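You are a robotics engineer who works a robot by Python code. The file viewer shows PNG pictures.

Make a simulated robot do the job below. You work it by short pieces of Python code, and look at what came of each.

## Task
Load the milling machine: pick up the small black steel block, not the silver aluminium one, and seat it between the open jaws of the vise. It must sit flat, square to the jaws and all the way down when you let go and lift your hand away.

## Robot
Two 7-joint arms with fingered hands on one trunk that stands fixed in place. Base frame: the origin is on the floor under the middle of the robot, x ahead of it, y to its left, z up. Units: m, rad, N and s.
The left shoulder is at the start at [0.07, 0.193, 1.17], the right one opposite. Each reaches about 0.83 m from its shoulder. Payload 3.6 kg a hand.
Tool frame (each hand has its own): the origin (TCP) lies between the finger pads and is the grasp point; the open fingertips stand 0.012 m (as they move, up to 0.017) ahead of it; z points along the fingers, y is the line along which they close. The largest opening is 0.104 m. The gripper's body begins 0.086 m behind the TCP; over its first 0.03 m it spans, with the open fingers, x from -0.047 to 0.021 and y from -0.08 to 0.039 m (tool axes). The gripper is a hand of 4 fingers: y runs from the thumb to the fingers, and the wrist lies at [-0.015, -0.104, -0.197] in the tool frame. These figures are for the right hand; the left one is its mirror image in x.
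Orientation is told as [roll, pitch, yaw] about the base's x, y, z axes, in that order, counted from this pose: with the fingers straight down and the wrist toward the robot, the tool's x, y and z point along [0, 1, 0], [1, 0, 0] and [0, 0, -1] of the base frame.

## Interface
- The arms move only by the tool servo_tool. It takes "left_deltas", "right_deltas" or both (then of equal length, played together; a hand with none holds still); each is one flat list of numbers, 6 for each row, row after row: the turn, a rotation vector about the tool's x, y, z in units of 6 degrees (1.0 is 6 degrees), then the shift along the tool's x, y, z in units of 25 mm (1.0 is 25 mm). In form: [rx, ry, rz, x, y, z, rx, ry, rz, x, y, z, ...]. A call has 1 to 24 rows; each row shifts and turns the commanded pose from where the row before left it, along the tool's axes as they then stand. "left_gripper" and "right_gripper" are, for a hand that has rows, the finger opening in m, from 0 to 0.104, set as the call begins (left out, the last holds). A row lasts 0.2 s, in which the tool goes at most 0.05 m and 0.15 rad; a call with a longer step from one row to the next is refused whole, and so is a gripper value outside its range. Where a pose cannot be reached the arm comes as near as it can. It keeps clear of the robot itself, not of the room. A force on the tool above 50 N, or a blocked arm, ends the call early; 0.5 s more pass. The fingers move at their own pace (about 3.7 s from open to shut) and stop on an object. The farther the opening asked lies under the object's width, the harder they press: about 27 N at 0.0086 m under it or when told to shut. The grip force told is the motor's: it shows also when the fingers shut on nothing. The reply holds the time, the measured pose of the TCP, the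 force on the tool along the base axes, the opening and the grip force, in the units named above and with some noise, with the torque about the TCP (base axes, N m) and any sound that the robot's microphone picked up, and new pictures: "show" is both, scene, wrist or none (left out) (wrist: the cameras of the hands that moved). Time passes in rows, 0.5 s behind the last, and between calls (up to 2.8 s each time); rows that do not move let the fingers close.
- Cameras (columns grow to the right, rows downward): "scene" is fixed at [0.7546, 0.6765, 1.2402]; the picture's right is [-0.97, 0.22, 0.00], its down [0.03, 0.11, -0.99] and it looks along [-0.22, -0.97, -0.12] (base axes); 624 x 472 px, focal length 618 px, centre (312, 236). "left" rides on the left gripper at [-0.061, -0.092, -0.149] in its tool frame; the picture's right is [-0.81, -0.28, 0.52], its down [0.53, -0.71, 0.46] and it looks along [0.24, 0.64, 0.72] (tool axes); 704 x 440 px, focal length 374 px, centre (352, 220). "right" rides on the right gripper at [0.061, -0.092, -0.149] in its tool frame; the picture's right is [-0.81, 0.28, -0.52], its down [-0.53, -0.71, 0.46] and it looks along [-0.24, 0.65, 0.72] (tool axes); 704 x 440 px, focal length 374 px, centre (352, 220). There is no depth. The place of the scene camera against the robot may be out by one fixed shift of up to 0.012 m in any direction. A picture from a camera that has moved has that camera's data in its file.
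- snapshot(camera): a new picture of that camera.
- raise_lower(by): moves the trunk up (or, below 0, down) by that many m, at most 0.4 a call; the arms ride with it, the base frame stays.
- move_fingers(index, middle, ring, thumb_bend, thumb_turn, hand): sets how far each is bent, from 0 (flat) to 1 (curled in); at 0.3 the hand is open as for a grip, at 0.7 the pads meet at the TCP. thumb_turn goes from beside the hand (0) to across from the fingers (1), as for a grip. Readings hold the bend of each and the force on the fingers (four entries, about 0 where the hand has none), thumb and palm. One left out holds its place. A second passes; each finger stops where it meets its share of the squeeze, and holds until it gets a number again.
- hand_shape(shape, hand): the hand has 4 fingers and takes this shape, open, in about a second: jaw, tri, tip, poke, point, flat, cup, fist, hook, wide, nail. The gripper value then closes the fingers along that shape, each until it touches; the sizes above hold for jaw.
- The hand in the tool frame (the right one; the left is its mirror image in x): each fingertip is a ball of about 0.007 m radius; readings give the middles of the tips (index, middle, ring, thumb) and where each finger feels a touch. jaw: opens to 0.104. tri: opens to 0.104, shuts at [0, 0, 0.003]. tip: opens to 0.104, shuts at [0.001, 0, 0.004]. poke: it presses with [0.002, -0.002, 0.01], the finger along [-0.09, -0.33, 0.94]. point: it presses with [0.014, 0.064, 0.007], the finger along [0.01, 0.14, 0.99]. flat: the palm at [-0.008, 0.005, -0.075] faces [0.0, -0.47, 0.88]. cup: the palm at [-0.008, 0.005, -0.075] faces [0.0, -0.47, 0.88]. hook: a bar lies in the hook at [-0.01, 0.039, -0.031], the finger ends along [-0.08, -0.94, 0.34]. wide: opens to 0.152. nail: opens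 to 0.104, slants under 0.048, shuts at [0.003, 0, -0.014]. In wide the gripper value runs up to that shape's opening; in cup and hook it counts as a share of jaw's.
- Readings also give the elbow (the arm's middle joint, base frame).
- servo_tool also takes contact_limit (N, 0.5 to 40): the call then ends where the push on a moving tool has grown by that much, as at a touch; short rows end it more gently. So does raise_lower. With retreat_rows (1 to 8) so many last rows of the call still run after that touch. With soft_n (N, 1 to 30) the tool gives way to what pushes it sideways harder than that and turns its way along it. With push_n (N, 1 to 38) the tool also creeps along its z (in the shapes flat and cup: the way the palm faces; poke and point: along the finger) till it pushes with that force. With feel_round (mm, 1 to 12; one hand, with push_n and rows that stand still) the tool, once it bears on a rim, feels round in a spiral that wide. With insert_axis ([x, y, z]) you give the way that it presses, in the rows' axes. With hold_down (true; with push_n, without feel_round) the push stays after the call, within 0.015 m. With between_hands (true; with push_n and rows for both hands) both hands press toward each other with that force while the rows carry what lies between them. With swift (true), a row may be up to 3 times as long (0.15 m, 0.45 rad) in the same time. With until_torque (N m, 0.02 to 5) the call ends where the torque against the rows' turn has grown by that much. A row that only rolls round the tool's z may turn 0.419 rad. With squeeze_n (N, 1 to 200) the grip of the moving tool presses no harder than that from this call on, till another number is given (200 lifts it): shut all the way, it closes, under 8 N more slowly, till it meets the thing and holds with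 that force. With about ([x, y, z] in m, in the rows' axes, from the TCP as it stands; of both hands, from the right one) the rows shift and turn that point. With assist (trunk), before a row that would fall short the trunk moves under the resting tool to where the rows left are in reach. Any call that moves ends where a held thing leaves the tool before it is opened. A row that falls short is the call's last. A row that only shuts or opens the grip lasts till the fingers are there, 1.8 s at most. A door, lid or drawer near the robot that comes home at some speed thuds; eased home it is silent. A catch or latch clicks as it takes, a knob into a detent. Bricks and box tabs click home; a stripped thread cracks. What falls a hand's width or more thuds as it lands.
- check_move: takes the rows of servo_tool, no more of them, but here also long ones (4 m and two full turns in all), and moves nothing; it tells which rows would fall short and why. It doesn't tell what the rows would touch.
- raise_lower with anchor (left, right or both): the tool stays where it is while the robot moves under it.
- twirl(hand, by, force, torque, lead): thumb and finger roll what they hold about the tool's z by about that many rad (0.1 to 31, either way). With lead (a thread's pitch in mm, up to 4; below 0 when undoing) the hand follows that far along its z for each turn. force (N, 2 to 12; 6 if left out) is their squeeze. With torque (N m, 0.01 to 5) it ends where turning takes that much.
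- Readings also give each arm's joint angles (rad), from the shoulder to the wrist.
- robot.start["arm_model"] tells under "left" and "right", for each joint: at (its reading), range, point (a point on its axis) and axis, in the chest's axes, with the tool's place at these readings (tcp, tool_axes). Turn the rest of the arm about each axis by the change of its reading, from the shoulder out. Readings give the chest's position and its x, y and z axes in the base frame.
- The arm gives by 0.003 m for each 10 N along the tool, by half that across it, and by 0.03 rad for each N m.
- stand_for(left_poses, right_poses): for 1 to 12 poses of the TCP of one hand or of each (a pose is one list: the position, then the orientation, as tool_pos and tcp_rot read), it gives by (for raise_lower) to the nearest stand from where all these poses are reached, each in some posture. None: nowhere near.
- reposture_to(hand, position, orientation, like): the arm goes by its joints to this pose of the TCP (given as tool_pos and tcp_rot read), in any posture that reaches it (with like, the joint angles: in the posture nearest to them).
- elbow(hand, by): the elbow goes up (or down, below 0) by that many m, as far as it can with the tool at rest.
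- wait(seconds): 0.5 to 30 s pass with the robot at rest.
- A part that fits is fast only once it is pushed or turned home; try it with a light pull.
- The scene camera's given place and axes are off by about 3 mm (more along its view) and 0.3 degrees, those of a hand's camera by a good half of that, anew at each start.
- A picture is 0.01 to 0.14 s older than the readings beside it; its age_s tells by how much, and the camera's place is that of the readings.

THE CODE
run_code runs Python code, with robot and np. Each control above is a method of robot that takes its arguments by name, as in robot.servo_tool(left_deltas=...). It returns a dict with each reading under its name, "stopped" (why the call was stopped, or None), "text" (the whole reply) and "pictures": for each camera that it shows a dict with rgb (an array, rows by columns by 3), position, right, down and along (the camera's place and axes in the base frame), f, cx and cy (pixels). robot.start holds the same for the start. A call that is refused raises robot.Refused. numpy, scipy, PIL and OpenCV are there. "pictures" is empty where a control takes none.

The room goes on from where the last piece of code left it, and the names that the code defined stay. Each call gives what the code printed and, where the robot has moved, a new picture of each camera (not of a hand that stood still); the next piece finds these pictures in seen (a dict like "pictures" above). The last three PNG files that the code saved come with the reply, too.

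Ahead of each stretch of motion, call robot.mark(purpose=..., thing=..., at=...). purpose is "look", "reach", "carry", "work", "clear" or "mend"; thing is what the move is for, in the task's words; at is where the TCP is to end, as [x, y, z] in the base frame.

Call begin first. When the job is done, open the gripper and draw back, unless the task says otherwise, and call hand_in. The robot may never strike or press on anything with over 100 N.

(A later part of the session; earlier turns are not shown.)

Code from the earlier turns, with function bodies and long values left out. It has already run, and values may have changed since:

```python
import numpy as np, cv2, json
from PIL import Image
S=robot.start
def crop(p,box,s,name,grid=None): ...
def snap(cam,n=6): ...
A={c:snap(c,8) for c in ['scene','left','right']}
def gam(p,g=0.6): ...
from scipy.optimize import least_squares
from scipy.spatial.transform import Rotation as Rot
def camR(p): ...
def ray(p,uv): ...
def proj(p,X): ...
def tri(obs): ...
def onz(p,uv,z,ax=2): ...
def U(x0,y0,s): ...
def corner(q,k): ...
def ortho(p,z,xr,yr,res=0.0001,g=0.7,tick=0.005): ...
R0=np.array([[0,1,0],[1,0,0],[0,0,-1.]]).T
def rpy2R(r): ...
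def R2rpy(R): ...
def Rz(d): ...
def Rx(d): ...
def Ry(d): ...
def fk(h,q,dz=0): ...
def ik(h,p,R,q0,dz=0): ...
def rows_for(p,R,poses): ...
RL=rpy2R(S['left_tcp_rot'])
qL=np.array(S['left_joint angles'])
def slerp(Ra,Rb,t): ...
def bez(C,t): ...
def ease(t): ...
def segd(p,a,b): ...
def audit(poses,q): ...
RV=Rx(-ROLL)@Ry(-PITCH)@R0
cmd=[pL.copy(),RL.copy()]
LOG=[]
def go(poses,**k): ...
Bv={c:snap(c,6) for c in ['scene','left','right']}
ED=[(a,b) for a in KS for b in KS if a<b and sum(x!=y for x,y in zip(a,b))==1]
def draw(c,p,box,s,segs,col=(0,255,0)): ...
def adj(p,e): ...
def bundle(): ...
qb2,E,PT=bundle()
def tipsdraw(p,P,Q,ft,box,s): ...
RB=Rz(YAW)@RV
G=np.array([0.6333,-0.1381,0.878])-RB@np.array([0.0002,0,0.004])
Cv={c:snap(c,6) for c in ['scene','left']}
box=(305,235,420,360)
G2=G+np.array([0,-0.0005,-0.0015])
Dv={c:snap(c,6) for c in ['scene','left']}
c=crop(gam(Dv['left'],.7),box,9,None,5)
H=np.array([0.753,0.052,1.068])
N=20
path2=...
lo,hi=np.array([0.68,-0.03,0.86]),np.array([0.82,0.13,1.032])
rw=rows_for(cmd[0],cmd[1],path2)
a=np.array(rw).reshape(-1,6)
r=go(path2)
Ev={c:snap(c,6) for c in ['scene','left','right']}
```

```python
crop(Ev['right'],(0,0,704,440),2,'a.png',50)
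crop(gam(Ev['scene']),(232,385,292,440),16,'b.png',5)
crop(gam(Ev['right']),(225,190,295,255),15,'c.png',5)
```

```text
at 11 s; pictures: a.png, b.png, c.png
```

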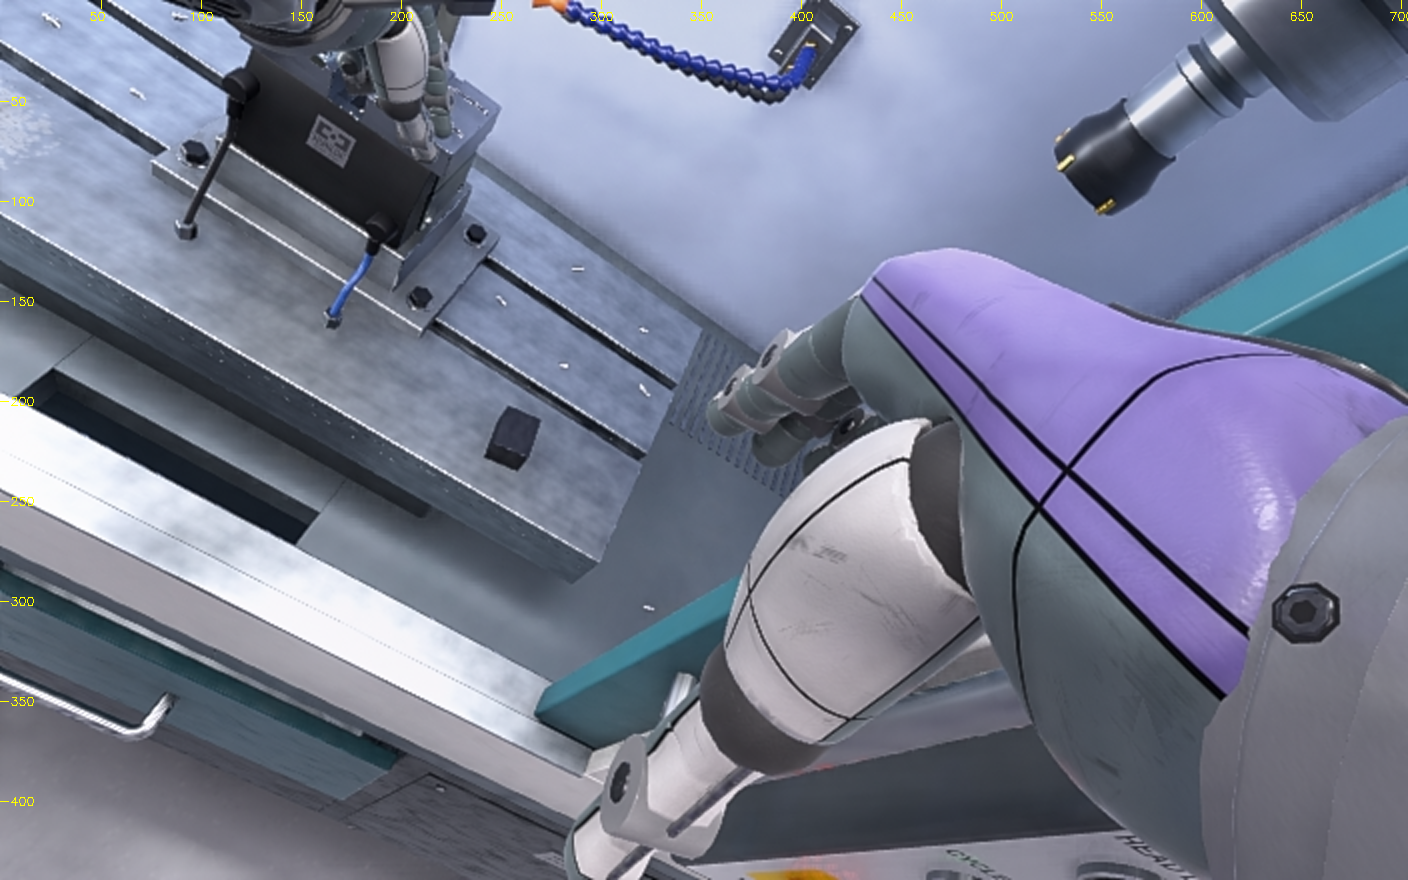

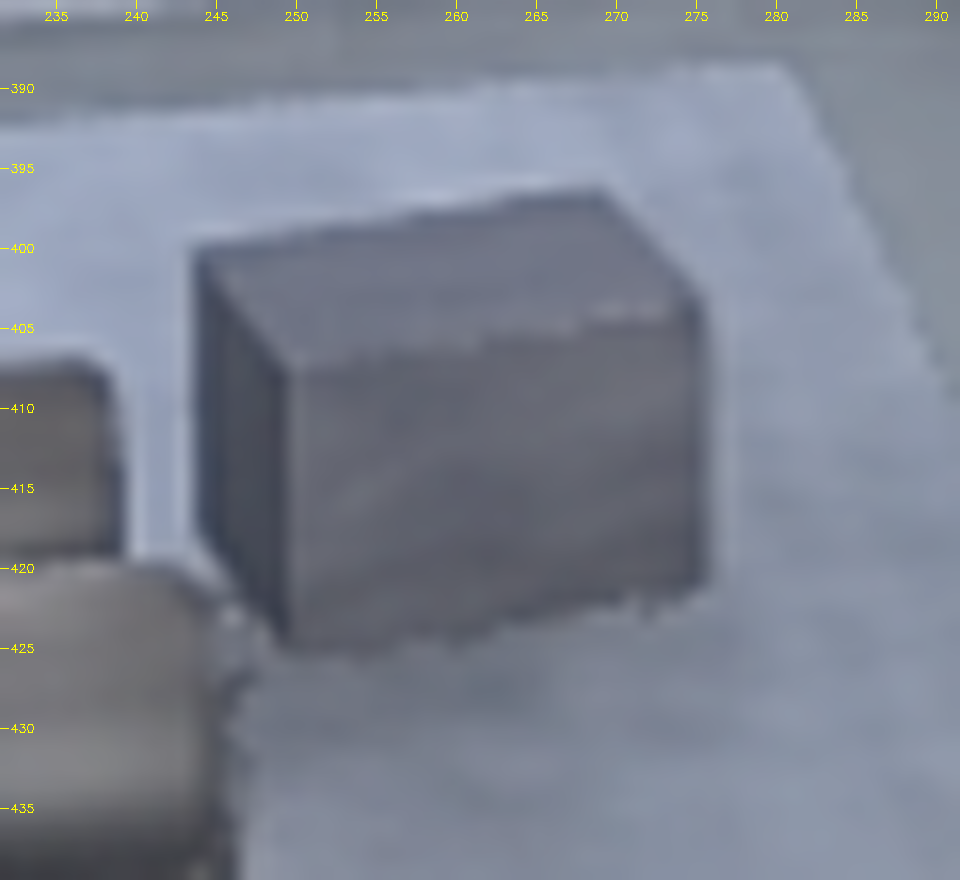

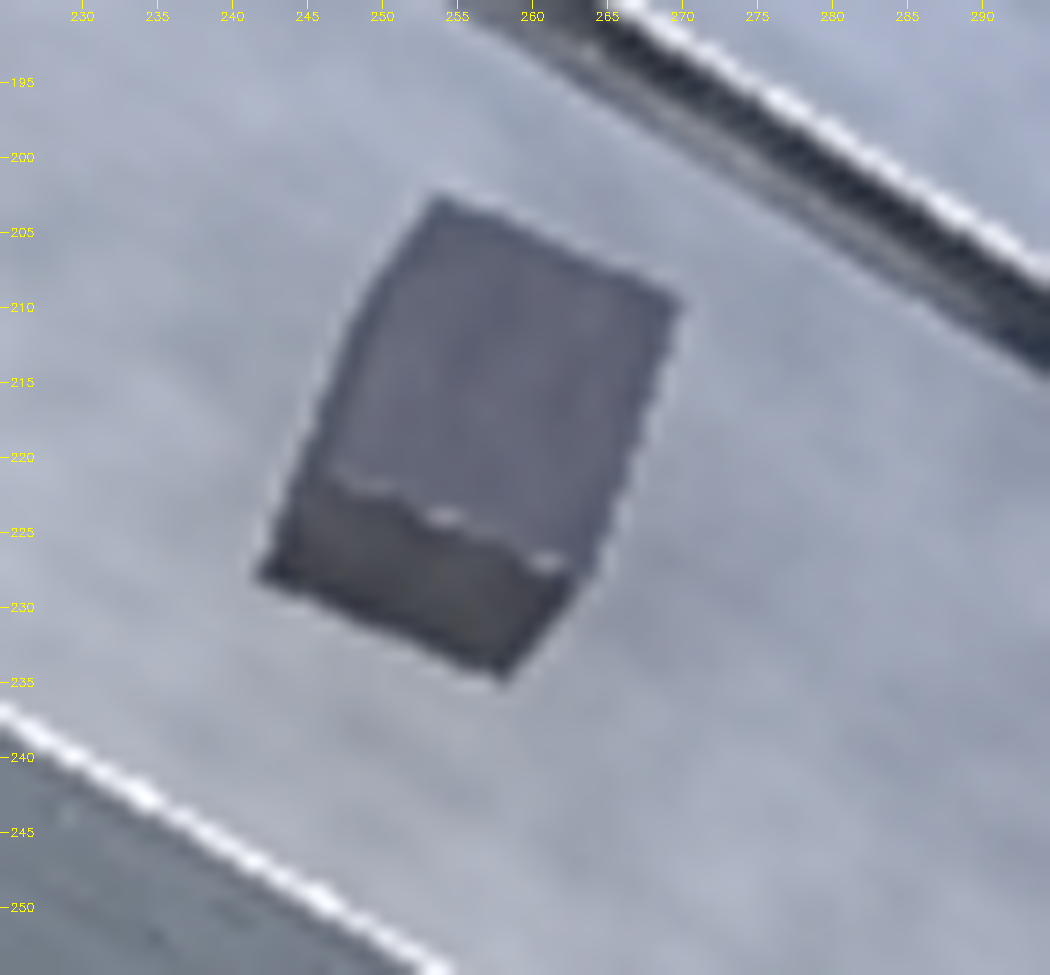

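```python
us,ur=U(232,385,16),U(225,190,15)
b2={'scene':{(1,-1,1):us(192,247),(-1,-1,1):us(601,186),(-1,1,1):us(708,300),(1,1,1):us(292,366),(1,1,-1):us(295,662),(-1,1,-1):us(710,587),(1,-1,-1):us(196,532)},
'right':{(1,1,1):ur(436,192),(1,-1,1):ur(686,297),(-1,-1,1):ur(592,578),(-1,1,1):ur(325,467),(-1,1,-1):ur(250,580),(-1,-1,-1):ur(505,688)}}
Cm={c:adj(Ev[c],E[c]) for c in b2}
f=lambda q:np.concatenate([proj(Cm[c],corner(q,k))-uv for c in b2 for k,uv in b2[c].items()])
s=least_squares(f,[0.63,-0.17,0.876,0.1,0.04,0.03,0.027]);qb3=s.x;print(s.x,np.degrees(s.x[3]),np.std(s.fun))
sh=fk('left',qL)[2][1];shR=fk('right',S['right_joint angles'])[2][1]
for roll,pitch in [(0,0),(0,5),(0,8),(5,5),(10,5),(15,5),(20,5),(10,8),(15,3),(20,3),(25,3),(28,3),(10,12),(15,10)]:
    Q=Rx(-roll)@Ry(-pitch)@R0;QB=Rz(np.degrees(qb3[3]))@Q
    for h,s0,w in [('left',sh,np.array([0.015,-0.104,-0.197]))]:
        W=[P+R@w-s0 for P,R in [(qb3[:3]+[0,0,0.002],QB),(np.array([0.751,0.05,1.042]),Q)]]
        by=[robot.stand_for(**{h+'_poses':[list(map(float,np.r_[P,R2rpy(R)]))]})['by'] for P,R in [(qb3[:3]+[0,0,0.002],QB),(np.array([0.751,0.05,1.042]),Q)]]
        print(h,roll,pitch,[(round(np.linalg.norm(x),3),round(np.linalg.norm(x[:2]),3),round(x[2],3)) for x in W],by)
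print(max(np.linalg.norm(fk('left',[1,0,0,a,0,0,0])[2][5]-sh) for a in np.linspace(0.035,0.5,20)),[(a,round(np.linalg.norm(fk('left',[1,0,0,a,0,0,0])[2][5]-sh),4)) for a in (0.035,0.2,0.3,0.4,0.5,0.67)])
```

```text
[ 0.6328 -0.1744  0.8762  0.1688  0.0392  0.0302  0.0271] 9.672234193834809 0.12942838625445088
left 0 0 [(np.float64(0.596), np.float64(0.588), np.float64(-0.095)), (np.float64(0.595), np.float64(0.591), np.float64(0.069))] [-0.2, None]
left 0 5 [(np.float64(0.587), np.float64(0.577), np.float64(-0.105)), (np.float64(0.577), np.float64(0.574), np.float64(0.059))] [-0.2, None]
left 0 8 [(np.float64(0.582), np.float64(0.571), np.float64(-0.112)), (np.float64(0.567), np.float64(0.565), np.float64(0.052))] [-0.1, 0.0]
left 5 5 [(np.float64(0.575), np.float64(0.565), np.float64(-0.107)), (np.float64(0.574), np.float64(0.571), np.float64(0.057))] [-0.2, None]
left 10 5 [(np.float64(0.564), np.float64(0.553), np.float64(-0.11)), (np.float64(0.571), np.float64(0.568), np.float64(0.053))] [-0.2, 0.0]
left 15 5 [(np.float64(0.554), np.float64(0.542), np.float64(-0.115)), (np.float64(0.568), np.float64(0.566), np.float64(0.049))] [-0.2, 0.0]
left 20 5 [(np.float64(0.544), np.float64(0.531), np.float64(-0.121)), (np.float64(0.565), np.float64(0.564), np.float64(0.042))] [-0.2, 0.0]
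left 10 8 [(np.float64(0.56), np.float64(0.547), np.float64(-0.117)), (np.float64(0.561), np.float64(0.559), np.float64(0.047))] [-0.2, 0.0]
left 15 3 [(np.float64(0.557), np.float64(0.545), np.float64(-0.111)), (np.float64(0.575), np.float64(0.572), np.float64(0.052))] [-0.2, None]
left 20 3 [(np.float64(0.547), np.float64(0.534), np.float64(-0.118)), (np.float64(0.572), np.float64(0.57), np.float64(0.046))] [-0.2, 0.0]
left 25 3 [(np.float64(0.539), np.float64(0.524), np.float64(-0.125)), (np.float64(0.57), np.float64(0.569), np.float64(0.039))] [-0.2, 0.0]
left 28 3 [(np.float64(0.534), np.float64(0.518), np.float64(-0.13)), (np.float64(0.569), np.float64(0.568), np.float64(0.033))] [-0.2, 0.0]
left 10 12 [(np.float64(0.555), np.float64(0.541), np.float64(-0.126)), (np.float64(0.548), np.float64(0.547), np.float64(0.037))] [-0.2, 0.0]
left 15 10 [(np.float64(0.548), np.float64(0.533), np.float64(-0.126)), (np.float64(0.552), np.float64(0.551), np.float64(0.038))] [-0.2, 0.0]
0.6028015216421435 [(0.035, np.float64(0.6009)), (0.2, np.float64(0.6028)), (0.3, np.float64(0.602)), (0.4, np.float64(0.5996)), (0.5, np.float64(0.5958)), (0.67, np.float64(0.5858))]
at 11 s; pictures: scene
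```

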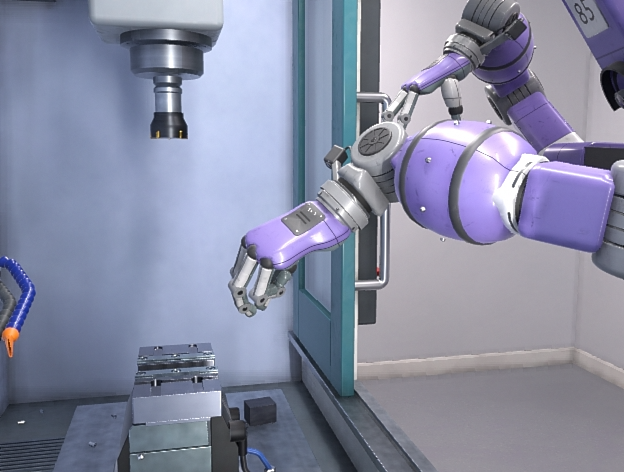

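```python
Ms=[RL.T@camR(A['left'])]+[rpy2R(LOG[i]['left_tcp_rot']).T@camR(v['left']) for i,v in enumerate([Bv,Cv,Dv,Ev])]
MC=Rot.from_matrix(Ms).mean().as_matrix();CC=np.array([-0.061,-0.0914,-0.1498])
def tool_from(p):
    R=camR(p)@MC.T;return p['position']-R@CC,R
for i,v in enumerate([Bv,Cv,Dv,Ev]):
    P,Q=tool_from(v['left']);print(P,P-LOG[i]['left_tool_pos'],R2rpy(Q),LOG[i]['left_tcp_rot'])
print(G,G2)
cmd[0],cmd[1]=tool_from(Ev['left'])
ROLL,PITCH=12,3
RV=Rx(-ROLL)@Ry(-PITCH)@R0;RB=Rz(9.7)@RV
G3=np.array([0.6328,-0.1744,0.8745])-RB@np.array([0.0,-0.0015,0.0037])
p0,Q0=cmd[0].copy(),cmd[1].copy();N=16
path3=[(bez([p0,p0+[-0.03,-0.09,-0.015],G3+[0,0,0.11],G3+[0,0,0.045],G3],ease(i/N)),slerp(Q0,RB,ease(min(1,i/(N-4))))) for i in range(1,N+1)]
q=audit(path3,np.array(r['left_joint angles']))
print(robot.check_move(left_deltas=rows_for(p0,Q0,path3+[(G3+[0,0,0.05],RB),(np.array([0.64,-0.08,1.05]),RV),(np.array([0.753,0.051,1.075]),RV),(np.array([0.753,0.051,1.04]),RV)]))['text'])
```

```text
[ 0.62   -0.1315  0.9449] [0.001  0.0021 0.001 ] [-0.49   -0.0453  1.1358] [-0.489, -0.043, 1.135]
[ 0.6335 -0.1368  0.881 ] [0.0023 0.0009 0.0007] [-0.4889 -0.0444  1.1441] [-0.49, -0.046, 1.144]
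[ 0.6321 -0.1385  0.8799] [ 0.     -0.0007  0.001 ] [-0.4891 -0.0463  1.1441] [-0.49, -0.046, 1.144]
[ 0.6589 -0.0237  1.0707] [-0.0003 -0.0004 -0.0007] [-0.4876 -0.05    0.4583] [-0.486, -0.051, 0.459]
[ 0.6317 -0.1375  0.8816] [ 0.6317 -0.138   0.8801]
[ 0.655 -0.037  1.068] [ 2.1   0.31 -1.43  1.5   0.86 -1.35  1.81] err 0.0000 0.000 wrist [0.508 0.008 1.231] elb [0.38 0.26 1.19] dR 0.234
[ 0.65  -0.053  1.064] [ 2.1   0.27 -1.44  1.48  0.86 -1.36  1.81] err 0.0000 0.000 wrist [ 0.505 -0.008  1.228] elb [0.38 0.25 1.19] dR 0.218
[ 0.646 -0.07   1.057] [ 2.1   0.22 -1.46  1.45  0.85 -1.36  1.8 ] err 0.0000 0.000 wrist [ 0.503 -0.026  1.223] elb [0.38 0.23 1.19] dR 0.201
[ 0.642 -0.088  1.047] [ 2.09  0.17 -1.47  1.41  0.85 -1.36  1.79] err 0.0000 0.000 wrist [ 0.502 -0.045  1.216] elb [0.38 0.22 1.18] dR 0.185
[ 0.639 -0.106  1.035] [ 2.09  0.11 -1.49  1.36  0.85 -1.36  1.77] err 0.0000 0.000 wrist [ 0.501 -0.064  1.207] elb [0.38 0.2  1.18] dR 0.172
[ 0.637 -0.123  1.021] [ 2.07  0.06 -1.51  1.31  0.84 -1.34  1.74] err 0.0000 0.000 wrist [ 0.502 -0.082  1.194] elb [0.38 0.18 1.18] dR 0.162
[ 0.635 -0.137  1.005] [ 2.05  0.01 -1.53  1.25  0.84 -1.32  1.71] err 0.0000 0.000 wrist [ 0.503 -0.097  1.181] elb [0.38 0.17 1.17] dR 0.157
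[ 0.634 -0.149  0.987] [ 2.03 -0.04 -1.55  1.19  0.83 -1.29  1.68] err 0.0000 0.000 wrist [ 0.505 -0.11   1.165] elb [0.38 0.15 1.16] dR 0.158
[ 0.634 -0.158  0.969] [ 2.01 -0.08 -1.57  1.13  0.83 -1.27  1.65] err 0.0000 0.000 wrist [ 0.507 -0.121  1.149] elb [0.38 0.14 1.16] dR 0.163
[ 0.634 -0.165  0.951] [ 1.99 -0.11 -1.59  1.08  0.82 -1.24  1.62] err 0.0000 0.000 wrist [ 0.509 -0.128  1.133] elb [0.38 0.13 1.15] dR 0.172
[ 0.634 -0.169  0.934] [ 1.96 -0.14 -1.61  1.03  0.81 -1.21  1.6 ] err 0.0000 0.000 wrist [ 0.51  -0.134  1.118] elb [0.37 0.12 1.14] dR 0.182
[ 0.634 -0.172  0.919] [ 1.94 -0.16 -1.63  1.    0.81 -1.18  1.58] err 0.0000 0.000 wrist [ 0.512 -0.137  1.103] elb [0.37 0.11 1.13] dR 0.193
[ 0.634 -0.173  0.906] [ 1.92 -0.17 -1.64  0.97  0.79 -1.16  1.59] err 0.0000 0.000 wrist [ 0.512 -0.138  1.09 ] elb [0.37 0.11 1.13] dR 0.203
[ 0.634 -0.173  0.894] [ 1.9  -0.18 -1.65  0.96  0.78 -1.14  1.59] err 0.0000 0.000 wrist [ 0.512 -0.139  1.078] elb [0.37 0.11 1.12] dR 0.213
[ 0.634 -0.173  0.885] [ 1.88 -0.18 -1.66  0.94  0.77 -1.13  1.6 ] err 0.0000 0.000 wrist [ 0.512 -0.139  1.069] elb [0.37 0.11 1.11] dR 0.220
[ 0.634 -0.173  0.878] [ 1.87 -0.19 -1.67  0.93  0.76 -1.12  1.6 ] err 0.0000 0.000 wrist [ 0.512 -0.139  1.062] elb [0.37 0.11 1.11] dR 0.226
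every row is in reach
left fingertips at the last pose, as now bent (base frame): [[0.763, 0.042, 1.039], [0.762, 0.059, 1.035], [0.744, 0.087, 1.089], [0.744, 0.05, 1.037]]
at 11 s; pictures: scene
```

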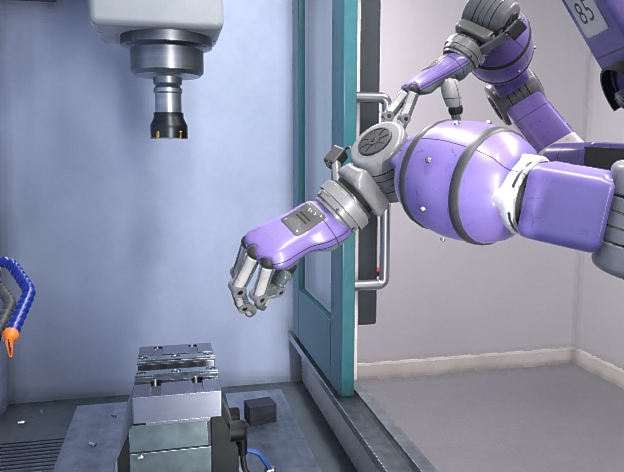

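```python
robot.mark(purpose='mend',thing='small black steel block',at=G3.tolist())
r=go(path3,left_gripper=0.068,squeeze_n=200)
Fv={c:snap(c,6) for c in ['scene','left','right']}
pT,RT=tool_from(Fv['left']);print(pT,G3)
tips=pT+np.array(r['left_fingertips'])@RT.T
print((tips-qb3[:3])@Rz(np.degrees(qb3[3])))
box=(300,215,425,375)
c=crop(gam(Fv['left'],.7),box,8,None,5)
Image.fromarray(draw(c,adj(Fv['left'],E['left']),box,8,[(corner(qb3,a),corner(qb3,b)) for a,b in ED])).save('b.png')
crop(gam(Fv['scene']),(215,365,310,440),12,'c.png',5)
print(proj(adj(Fv['scene'],E['scene']),tips))
```

```text
t: 14.9
left_tool_pos: [0.634, -0.1733, 0.8785]
left_tcp_rot: [-0.212, -0.05, 0.181]
left_ft_force: [0.8, -1.5, 0.4]
left_moment: [-0.03, -0.02, 0.01]
left_width: 0.068
left_gripper_force: 0.0
left_shape: tri
left_bend: [0.44, 0.44, 0.95, 0.44, 0.99]
left_finger forces: [0.0, 0.0, 0.0, 0.1, 0.0, 0.1]
left_fingertips: [[-0.0083, 0.04, 0.0043], [0.0089, 0.0421, 0.004], [0.0253, -0.0073, -0.0541], [0.0001, -0.0415, 0.0023]]
left_joint angles: [1.836, -0.187, -1.607, 0.923, 0.707, -1.136, 1.571]
left_elbow: [0.3642, 0.1073, 1.1026]
left joints allow a turn about the tool's z of: [0.873, -0.349]
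trunk travel left (down, up): [-0.404, 0.132]
chest position: [0.0518, -0.0008, 1.18]
chest axes: [[0.8835, 0.0, -0.4685], [0.0, 1.0, 0.0], [0.4685, 0.0, 0.8835]]
stopped None poserr [0.     0.0001 0.0003] roterr deg [-0.1409  0.045   0.0396]
[ 0.6328 -0.1726  0.8768] [ 0.634  -0.1734  0.8782]
[[ 0.0405 -0.0067  0.0002]
 [ 0.0425  0.0102 -0.003 ]
 [-0.01    0.0377  0.0477]
 [-0.041   0.0008 -0.0039]]
[[231.8702 413.5929]
 [233.6897 420.4592]
 [275.0775 387.0933]
 [286.9868 409.534 ]]
at 15 s; pictures: scene, left, b.png, c.png
```

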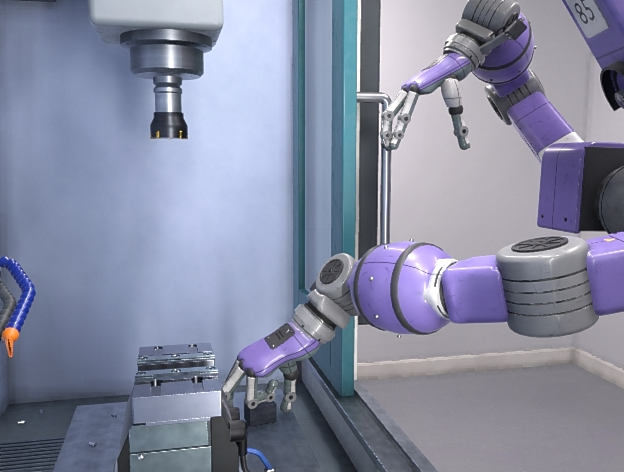

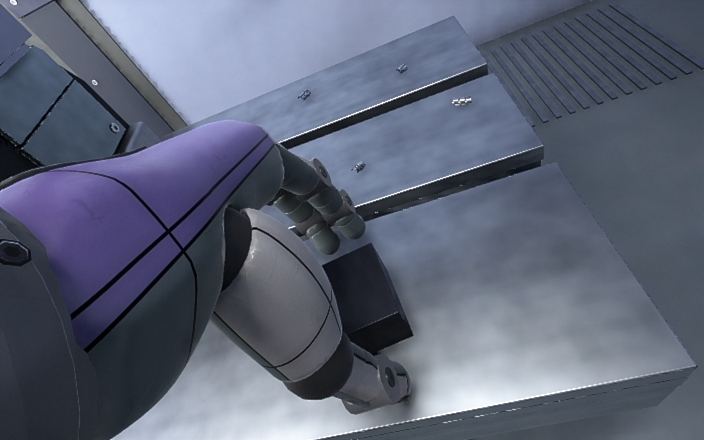

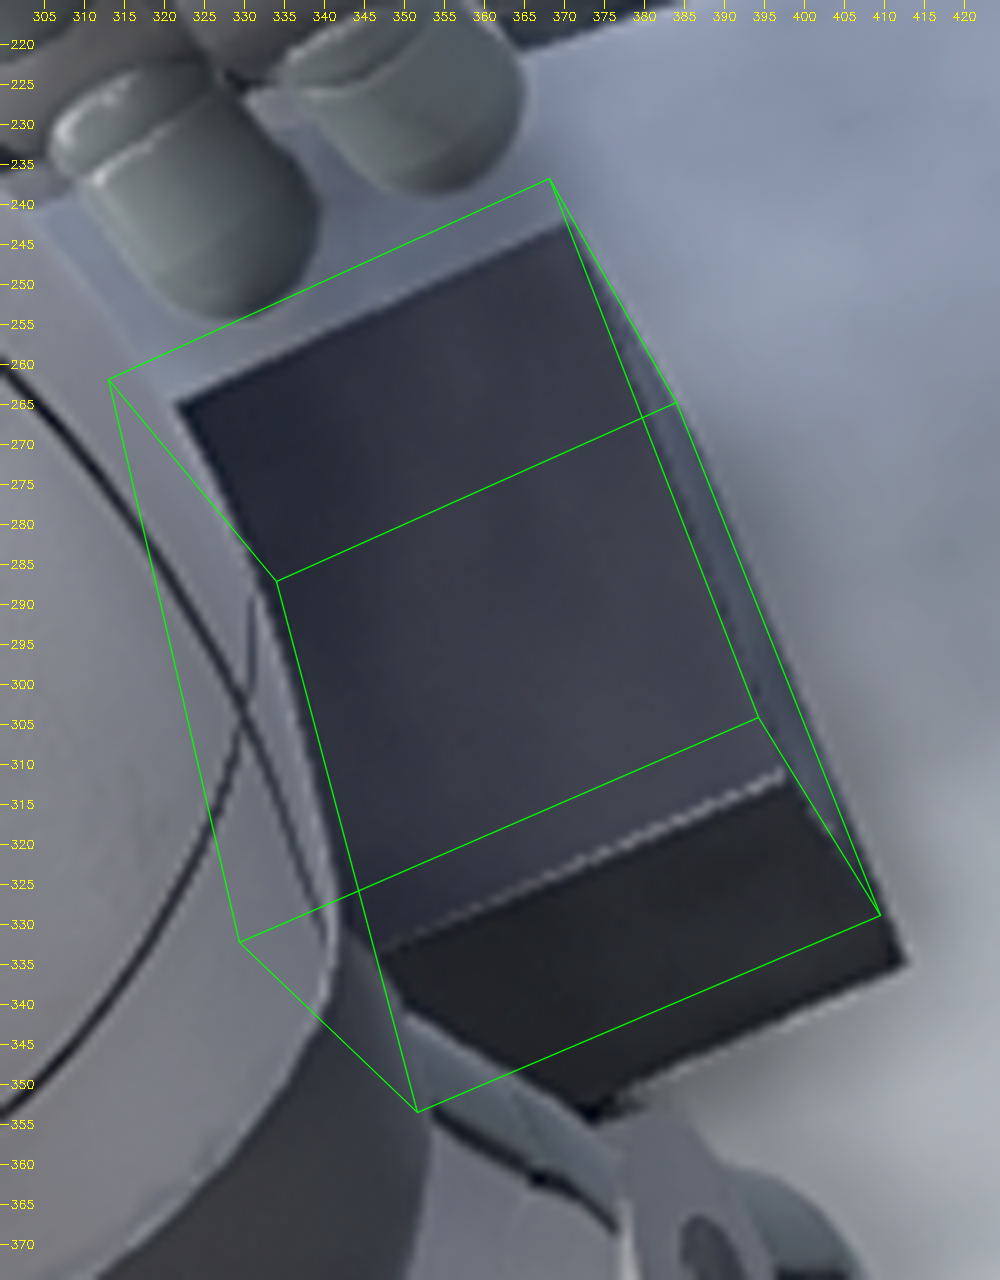

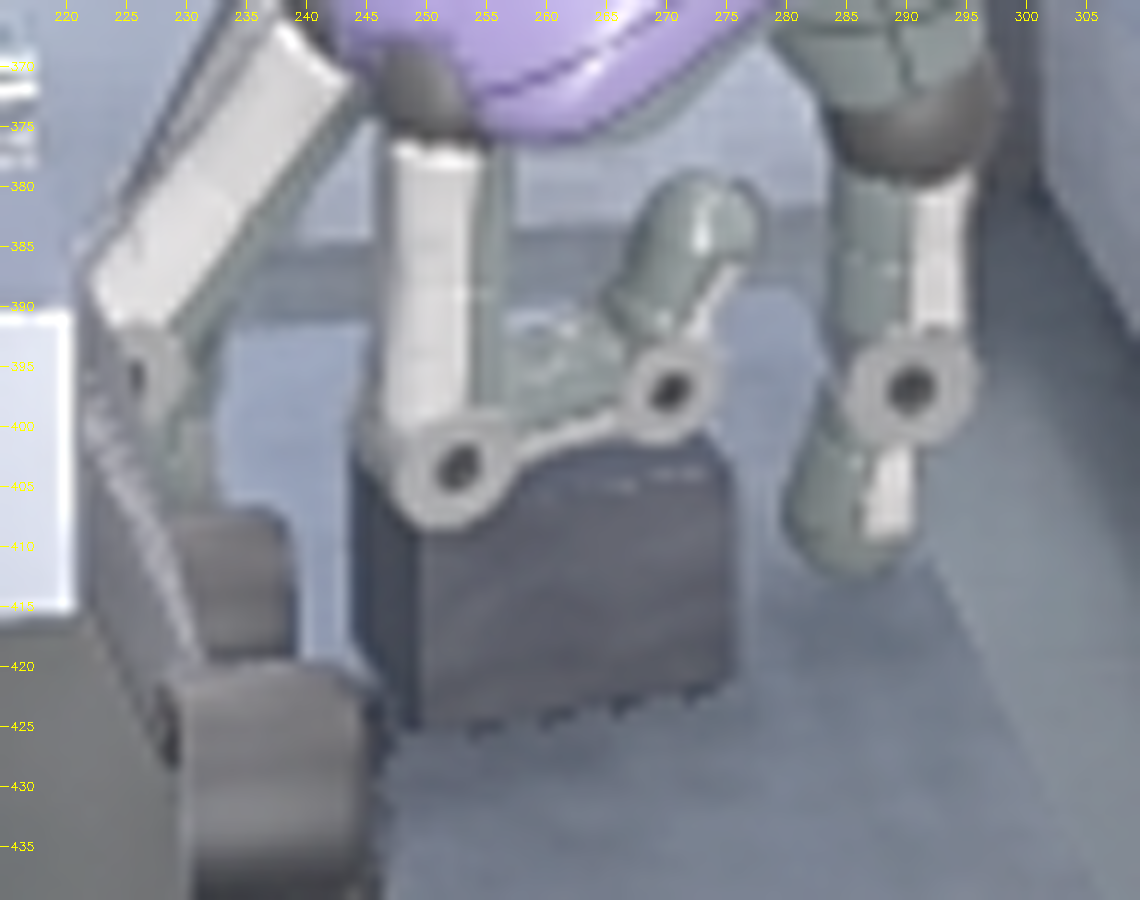

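```python
uf=U(300,215,8)
cam=adj(Fv['left'],E['left'])
o={(1,-1,1):uf(573,222),(-1,-1,1):uf(786,772),(-1,-1,-1):uf(910,964)}
def lined(cam,Pa,Pb,uv):
    a,b=proj(cam,Pa),proj(cam,Pb);d=(b-a)/np.linalg.norm(b-a);return d[0]*(uv-a)[1]-d[1]*(uv-a)[0]
ln=[((1,-1,1),(1,1,1),uf(176,402)),((-1,-1,1),(-1,1,1),uf(400,946)),((-1,-1,-1),(-1,1,-1),uf(660,1088))]
for dz in (0,-0.002):
    def f(x):
        q=np.r_[x[:2],qb3[2]+dz,x[2],0.0398,0.030,0.027]
        return np.r_[np.ravel([proj(cam,corner(q,k))-uv for k,uv in o.items()]),[lined(cam,corner(q,a),corner(q,b),uv) for a,b,uv in ln]]
    s=least_squares(f,[0.63,-0.17,0.17]);print(s.x,np.degrees(s.x[2]),s.fun.round(1))
    for uv,t in [(uf(432,102),tips[0]),(uf(228,225),tips[1])]:
        print((onz(cam,uv,t[2])-np.r_[s.x[:2],qb3[2]+dz])@Rz(np.degrees(s.x[2])))
```

```text
[ 0.6292 -0.1754  0.1784] 10.221383290257839 [-0.8 -0.7  0.7  0.6  0.3  0.8 -0.5  0.4 -1. ]
[ 0.045  -0.0081  0.0002]
[ 0.0455  0.009  -0.003 ]
[ 0.6303 -0.1751  0.1767] 10.126662196047024 [-0.4  0.   0.7  0.5  0.   0.4  0.2  0.3 -1.5]
[ 0.0439 -0.0082  0.0022]
[ 0.0444  0.009  -0.001 ]
at 15 s; pictures: none, as the robot has not moved
```

```python
G4=G3+Rz(9.7)@np.array([-0.0013,-0.0003,-0.001])
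r=go([(G4,RB)]*7,left_gripper=0.033)
Gv={c:snap(c,6) for c in ['scene','left']}
crop(gam(Gv['left'],.7),box,8,'b.png',5)
crop(gam(Gv['scene']),(215,365,310,440),12,'c.png',5)
```

```text
t: 16.8
left_tool_pos: [0.6337, -0.1732, 0.8775]
left_tcp_rot: [-0.211, -0.053, 0.182]
left_ft_force: [1.0, 0.7, 0.4]
left_mean force: [-0.21, -0.1, 0.07]
left_moment: [0.01, -0.01, 0.02]
left_width: 0.0342
left_gripper_force: 6.2
left_shape: tri
left_bend: [0.57, 0.57, 1.0, 0.55, 1.0]
left_finger forces: [4.3, 4.4, 0.0, 0.1, 8.2, 0.0]
left_fingertips: [[-0.0093, 0.0231, 0.0032], [0.0091, 0.0233, 0.0041], [0.0249, -0.005, -0.0649], [0.0007, -0.0271, 0.0029]]
left_touch: [[-0.0089, 0.0185, 0.0036], [0.0087, 0.0181, 0.0051], -, [0.0001, -0.0217, 0.0024]]
left_joint angles: [1.836, -0.185, -1.609, 0.929, 0.703, -1.138, 1.578]
left_elbow: [0.3642, 0.1073, 1.1026]
left joints allow a turn about the tool's z of: [0.873, -0.349]
trunk travel left (down, up): [-0.404, 0.132]
chest position: [0.0519, -0.0008, 1.18]
chest axes: [[0.8835, 0.0, -0.4685], [0.0, 1.0, 0.0], [0.4685, 0.0, 0.8835]]
stopped None poserr [0.001  0.0007 0.0003] roterr deg [-0.0537 -0.1138  0.0997]
at 17 s; pictures: scene, left, b.png, c.png
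```

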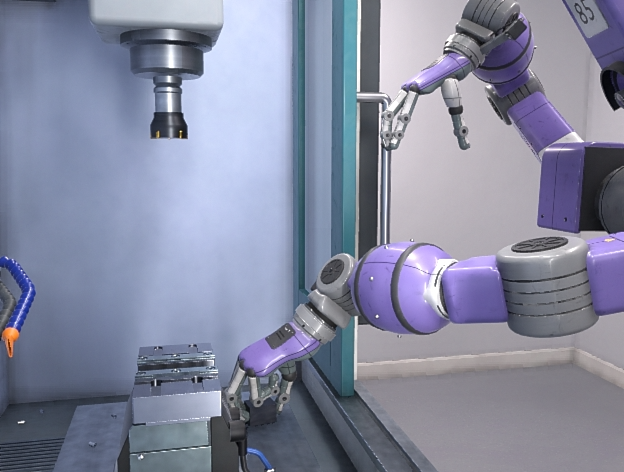

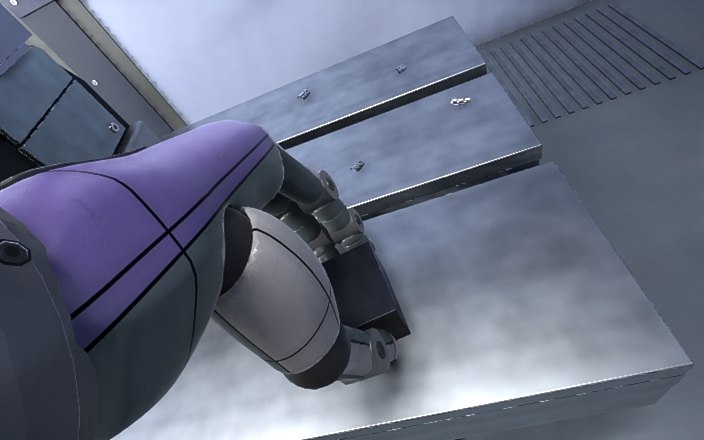

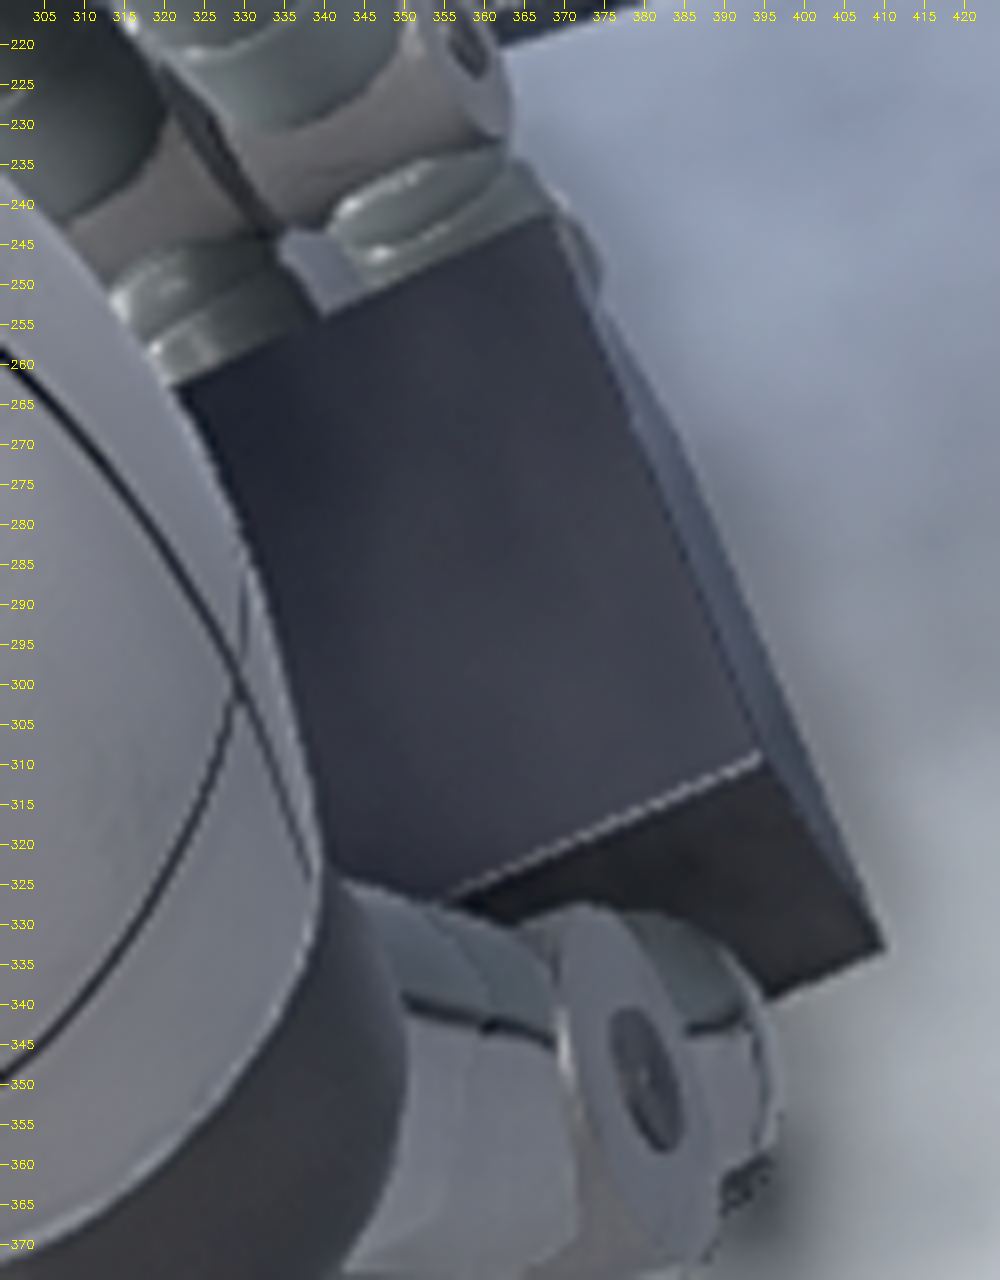

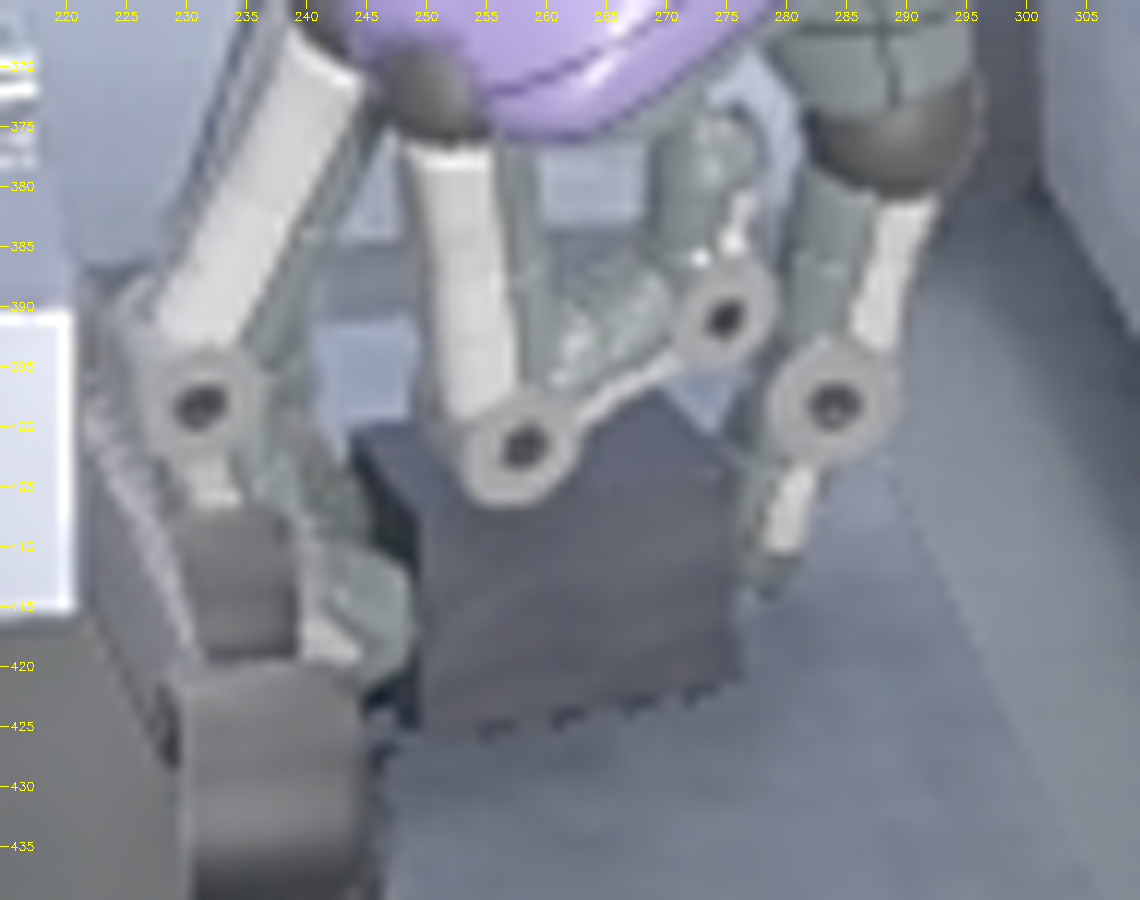

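```python
robot.mark(purpose='carry',thing='small black steel block',at=[0.753,0.051,1.041])
up=lambda d:(G4+[0,0,d],RB)
r=go([up(0),up(0),up(0),up(0.003),up(0.008),up(0.012),up(0.012),up(0.012),up(0.012)],left_gripper=0.029)
Hv={c:snap(c,6) for c in ['scene','left']}
crop(gam(Hv['left'],.7),box,8,'b.png',5)
crop(gam(Hv['scene']),(215,365,310,440),12,'c.png',5)
```

```text
t: 18.9
left_tool_pos: [0.6336, -0.1733, 0.8903]
left_tcp_rot: [-0.211, -0.053, 0.182]
left_ft_force: [0.9, -0.6, -1.4]
left_mean force: [0.11, -0.2, -2.26]
left_moment: [0.04, -0.02, 0.02]
left_width: 0.0331
left_gripper_force: 12.4
left_shape: tri
left_bend: [0.58, 0.58, 1.0, 0.55, 1.0]
left_finger forces: [5.7, 6.0, 0.0, 0.0, 11.7, 0.0]
left_fingertips: [[-0.0093, 0.0231, 0.0032], [0.0079, 0.023, 0.0035], [0.0256, -0.0035, -0.0663], [0.0007, -0.0271, 0.0029]]
left_touch: [[-0.0098, 0.0178, 0.0037], [0.0082, 0.0181, 0.0035], -, [0.0004, -0.0222, 0.0029]]
left_joint angles: [1.854, -0.18, -1.592, 0.946, 0.714, -1.162, 1.567]
left_elbow: [0.3649, 0.1083, 1.1076]
left joints allow a turn about the tool's z of: [0.873, -0.349]
trunk travel left (down, up): [-0.404, 0.132]
chest position: [0.051, -0.0008, 1.1801]
chest axes: [[0.8834, 0.0, -0.4686], [0.0, 1.0, 0.0001], [0.4686, -0.0001, 0.8834]]
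stopped None poserr [0.0009 0.0006 0.0011] roterr deg [-0.0537 -0.1138  0.0997]
at 19 s; pictures: scene, left, b.png, c.png
```

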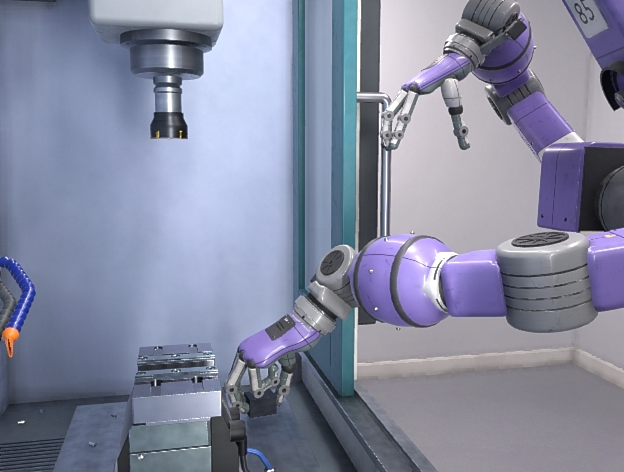

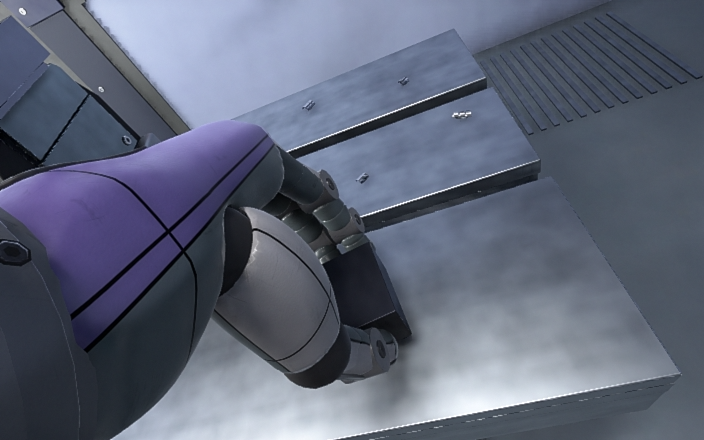

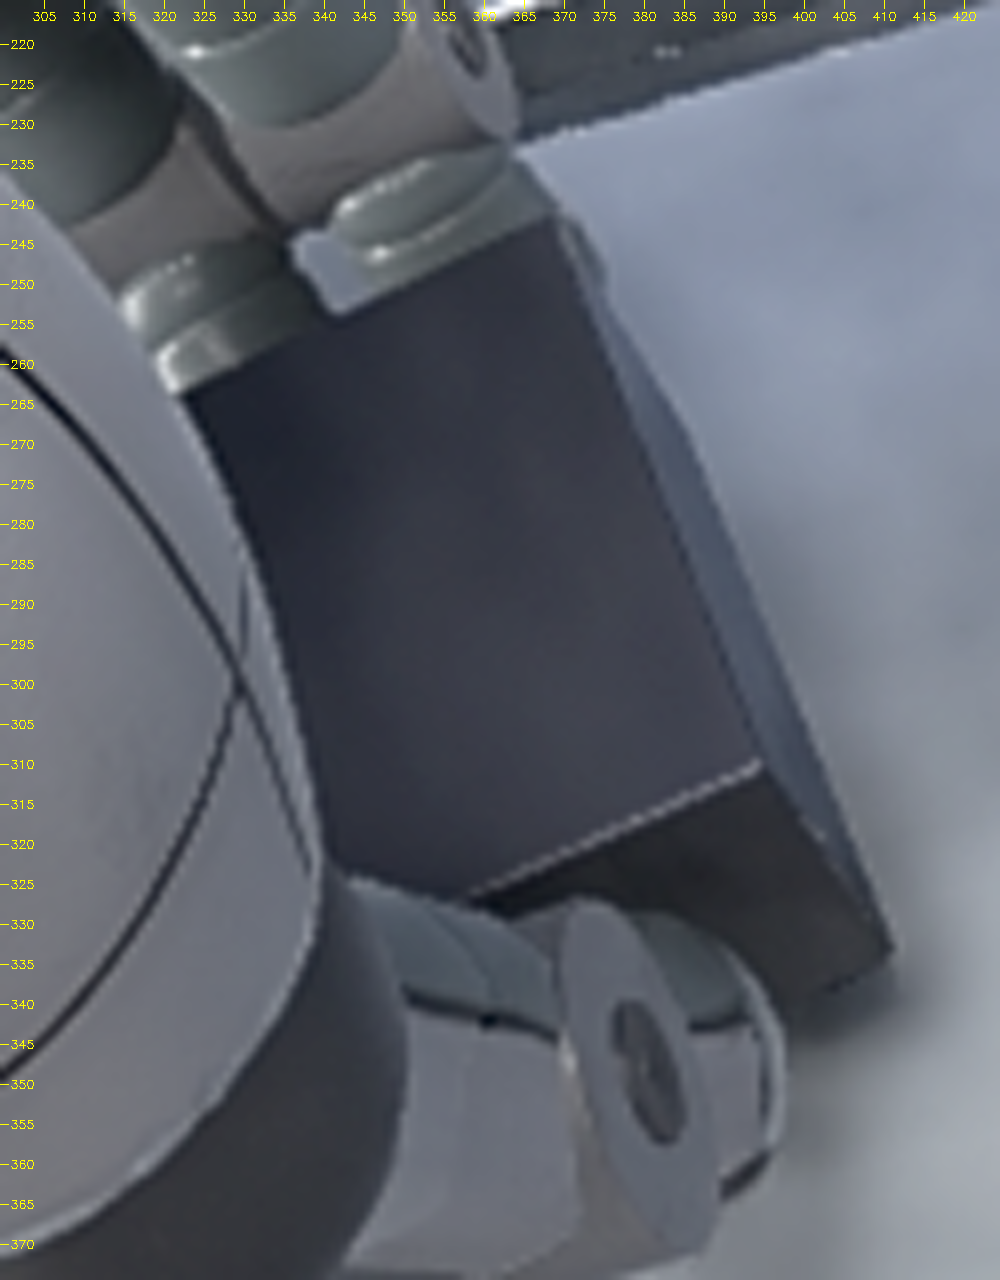

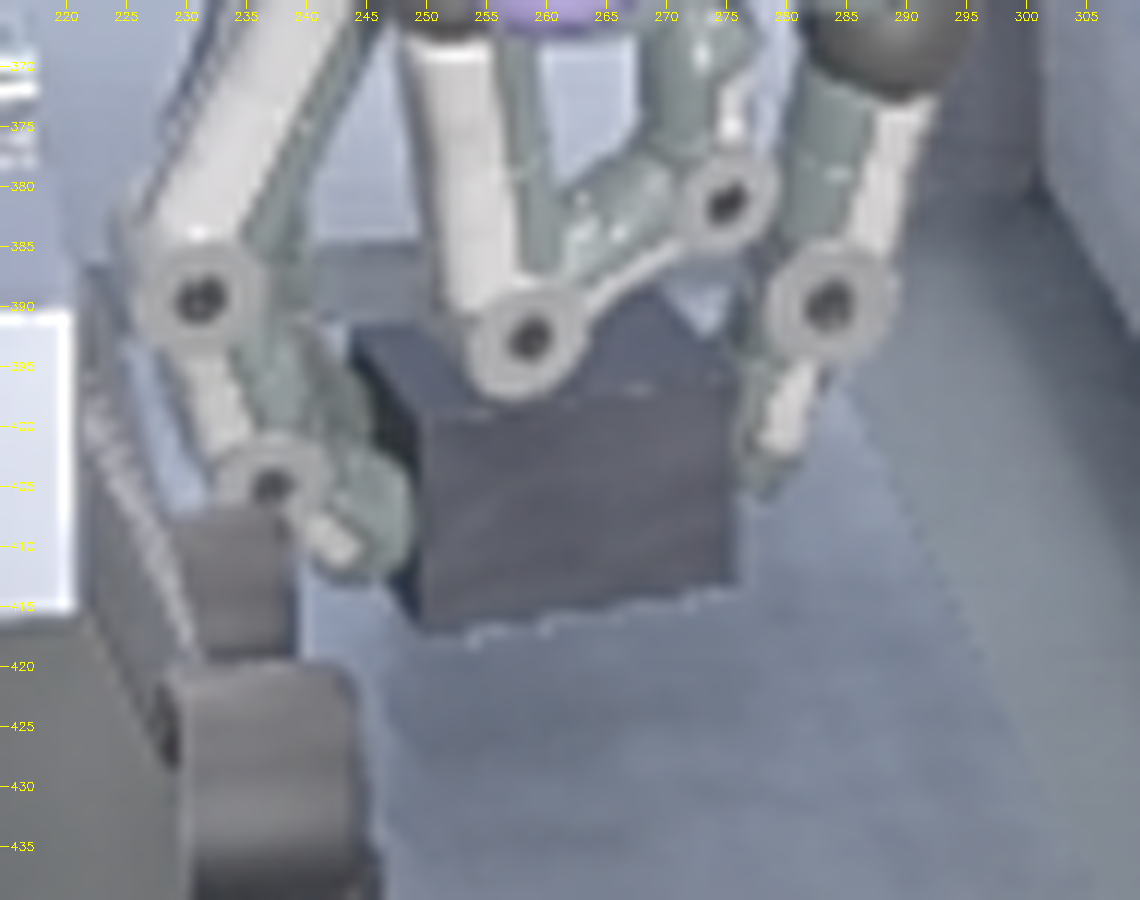

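```python
def show(r): print('\n'.join(l for l in r['text'].split('\n') if not l.startswith('right_')))
r=robot.wait(seconds=3);show(r)
Iv={c:snap(c,6) for c in ['scene','left']}
Image.fromarray(np.hstack([crop(gam(v['left'],.6),(315,225,425,350),5,None,10) for v in (Gv,Hv,Iv)])).save('a.png')
d=np.clip(128+3*(Iv['left']['rgb'].astype(int)-Hv['left']['rgb']),0,255).astype(np.uint8)
crop(d,box,6,'b.png',10)
```

```text
t: 21.9
left_tool_pos: [0.6335, -0.1733, 0.8902]
left_tcp_rot: [-0.211, -0.053, 0.182]
left_ft_force: [-0.1, -0.2, -2.4]
left_mean force: [-0.03, 0.16, -2.76]
left_moment: [-0.01, -0.01, -0.01]
left_width: 0.0325
left_gripper_force: 11.7
left_shape: tri
left_bend: [0.58, 0.58, 1.0, 0.56, 1.0]
left_finger forces: [5.2, 6.8, 0.0, 0.0, 12.0, 0.0]
left_fingertips: [[-0.0093, 0.0231, 0.0032], [0.0088, 0.0233, 0.0045], [0.0256, -0.0035, -0.0663], [0.0007, -0.0271, 0.0029]]
left_touch: [[-0.009, 0.0181, 0.0041], [0.0072, 0.0191, 0.0039], -, [0.0004, -0.0218, 0.0027]]
left_joint angles: [1.854, -0.18, -1.592, 0.946, 0.714, -1.162, 1.567]
left_elbow: [0.3649, 0.1083, 1.1076]
trunk travel left (down, up): [-0.404, 0.132]
chest position: [0.051, -0.0008, 1.1801]
chest axes: [[0.8834, 0.0, -0.4686], [0.0, 1.0, 0.0001], [0.4686, 0.0, 0.8834]]
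at 22 s; pictures: scene, a.png, b.png
```

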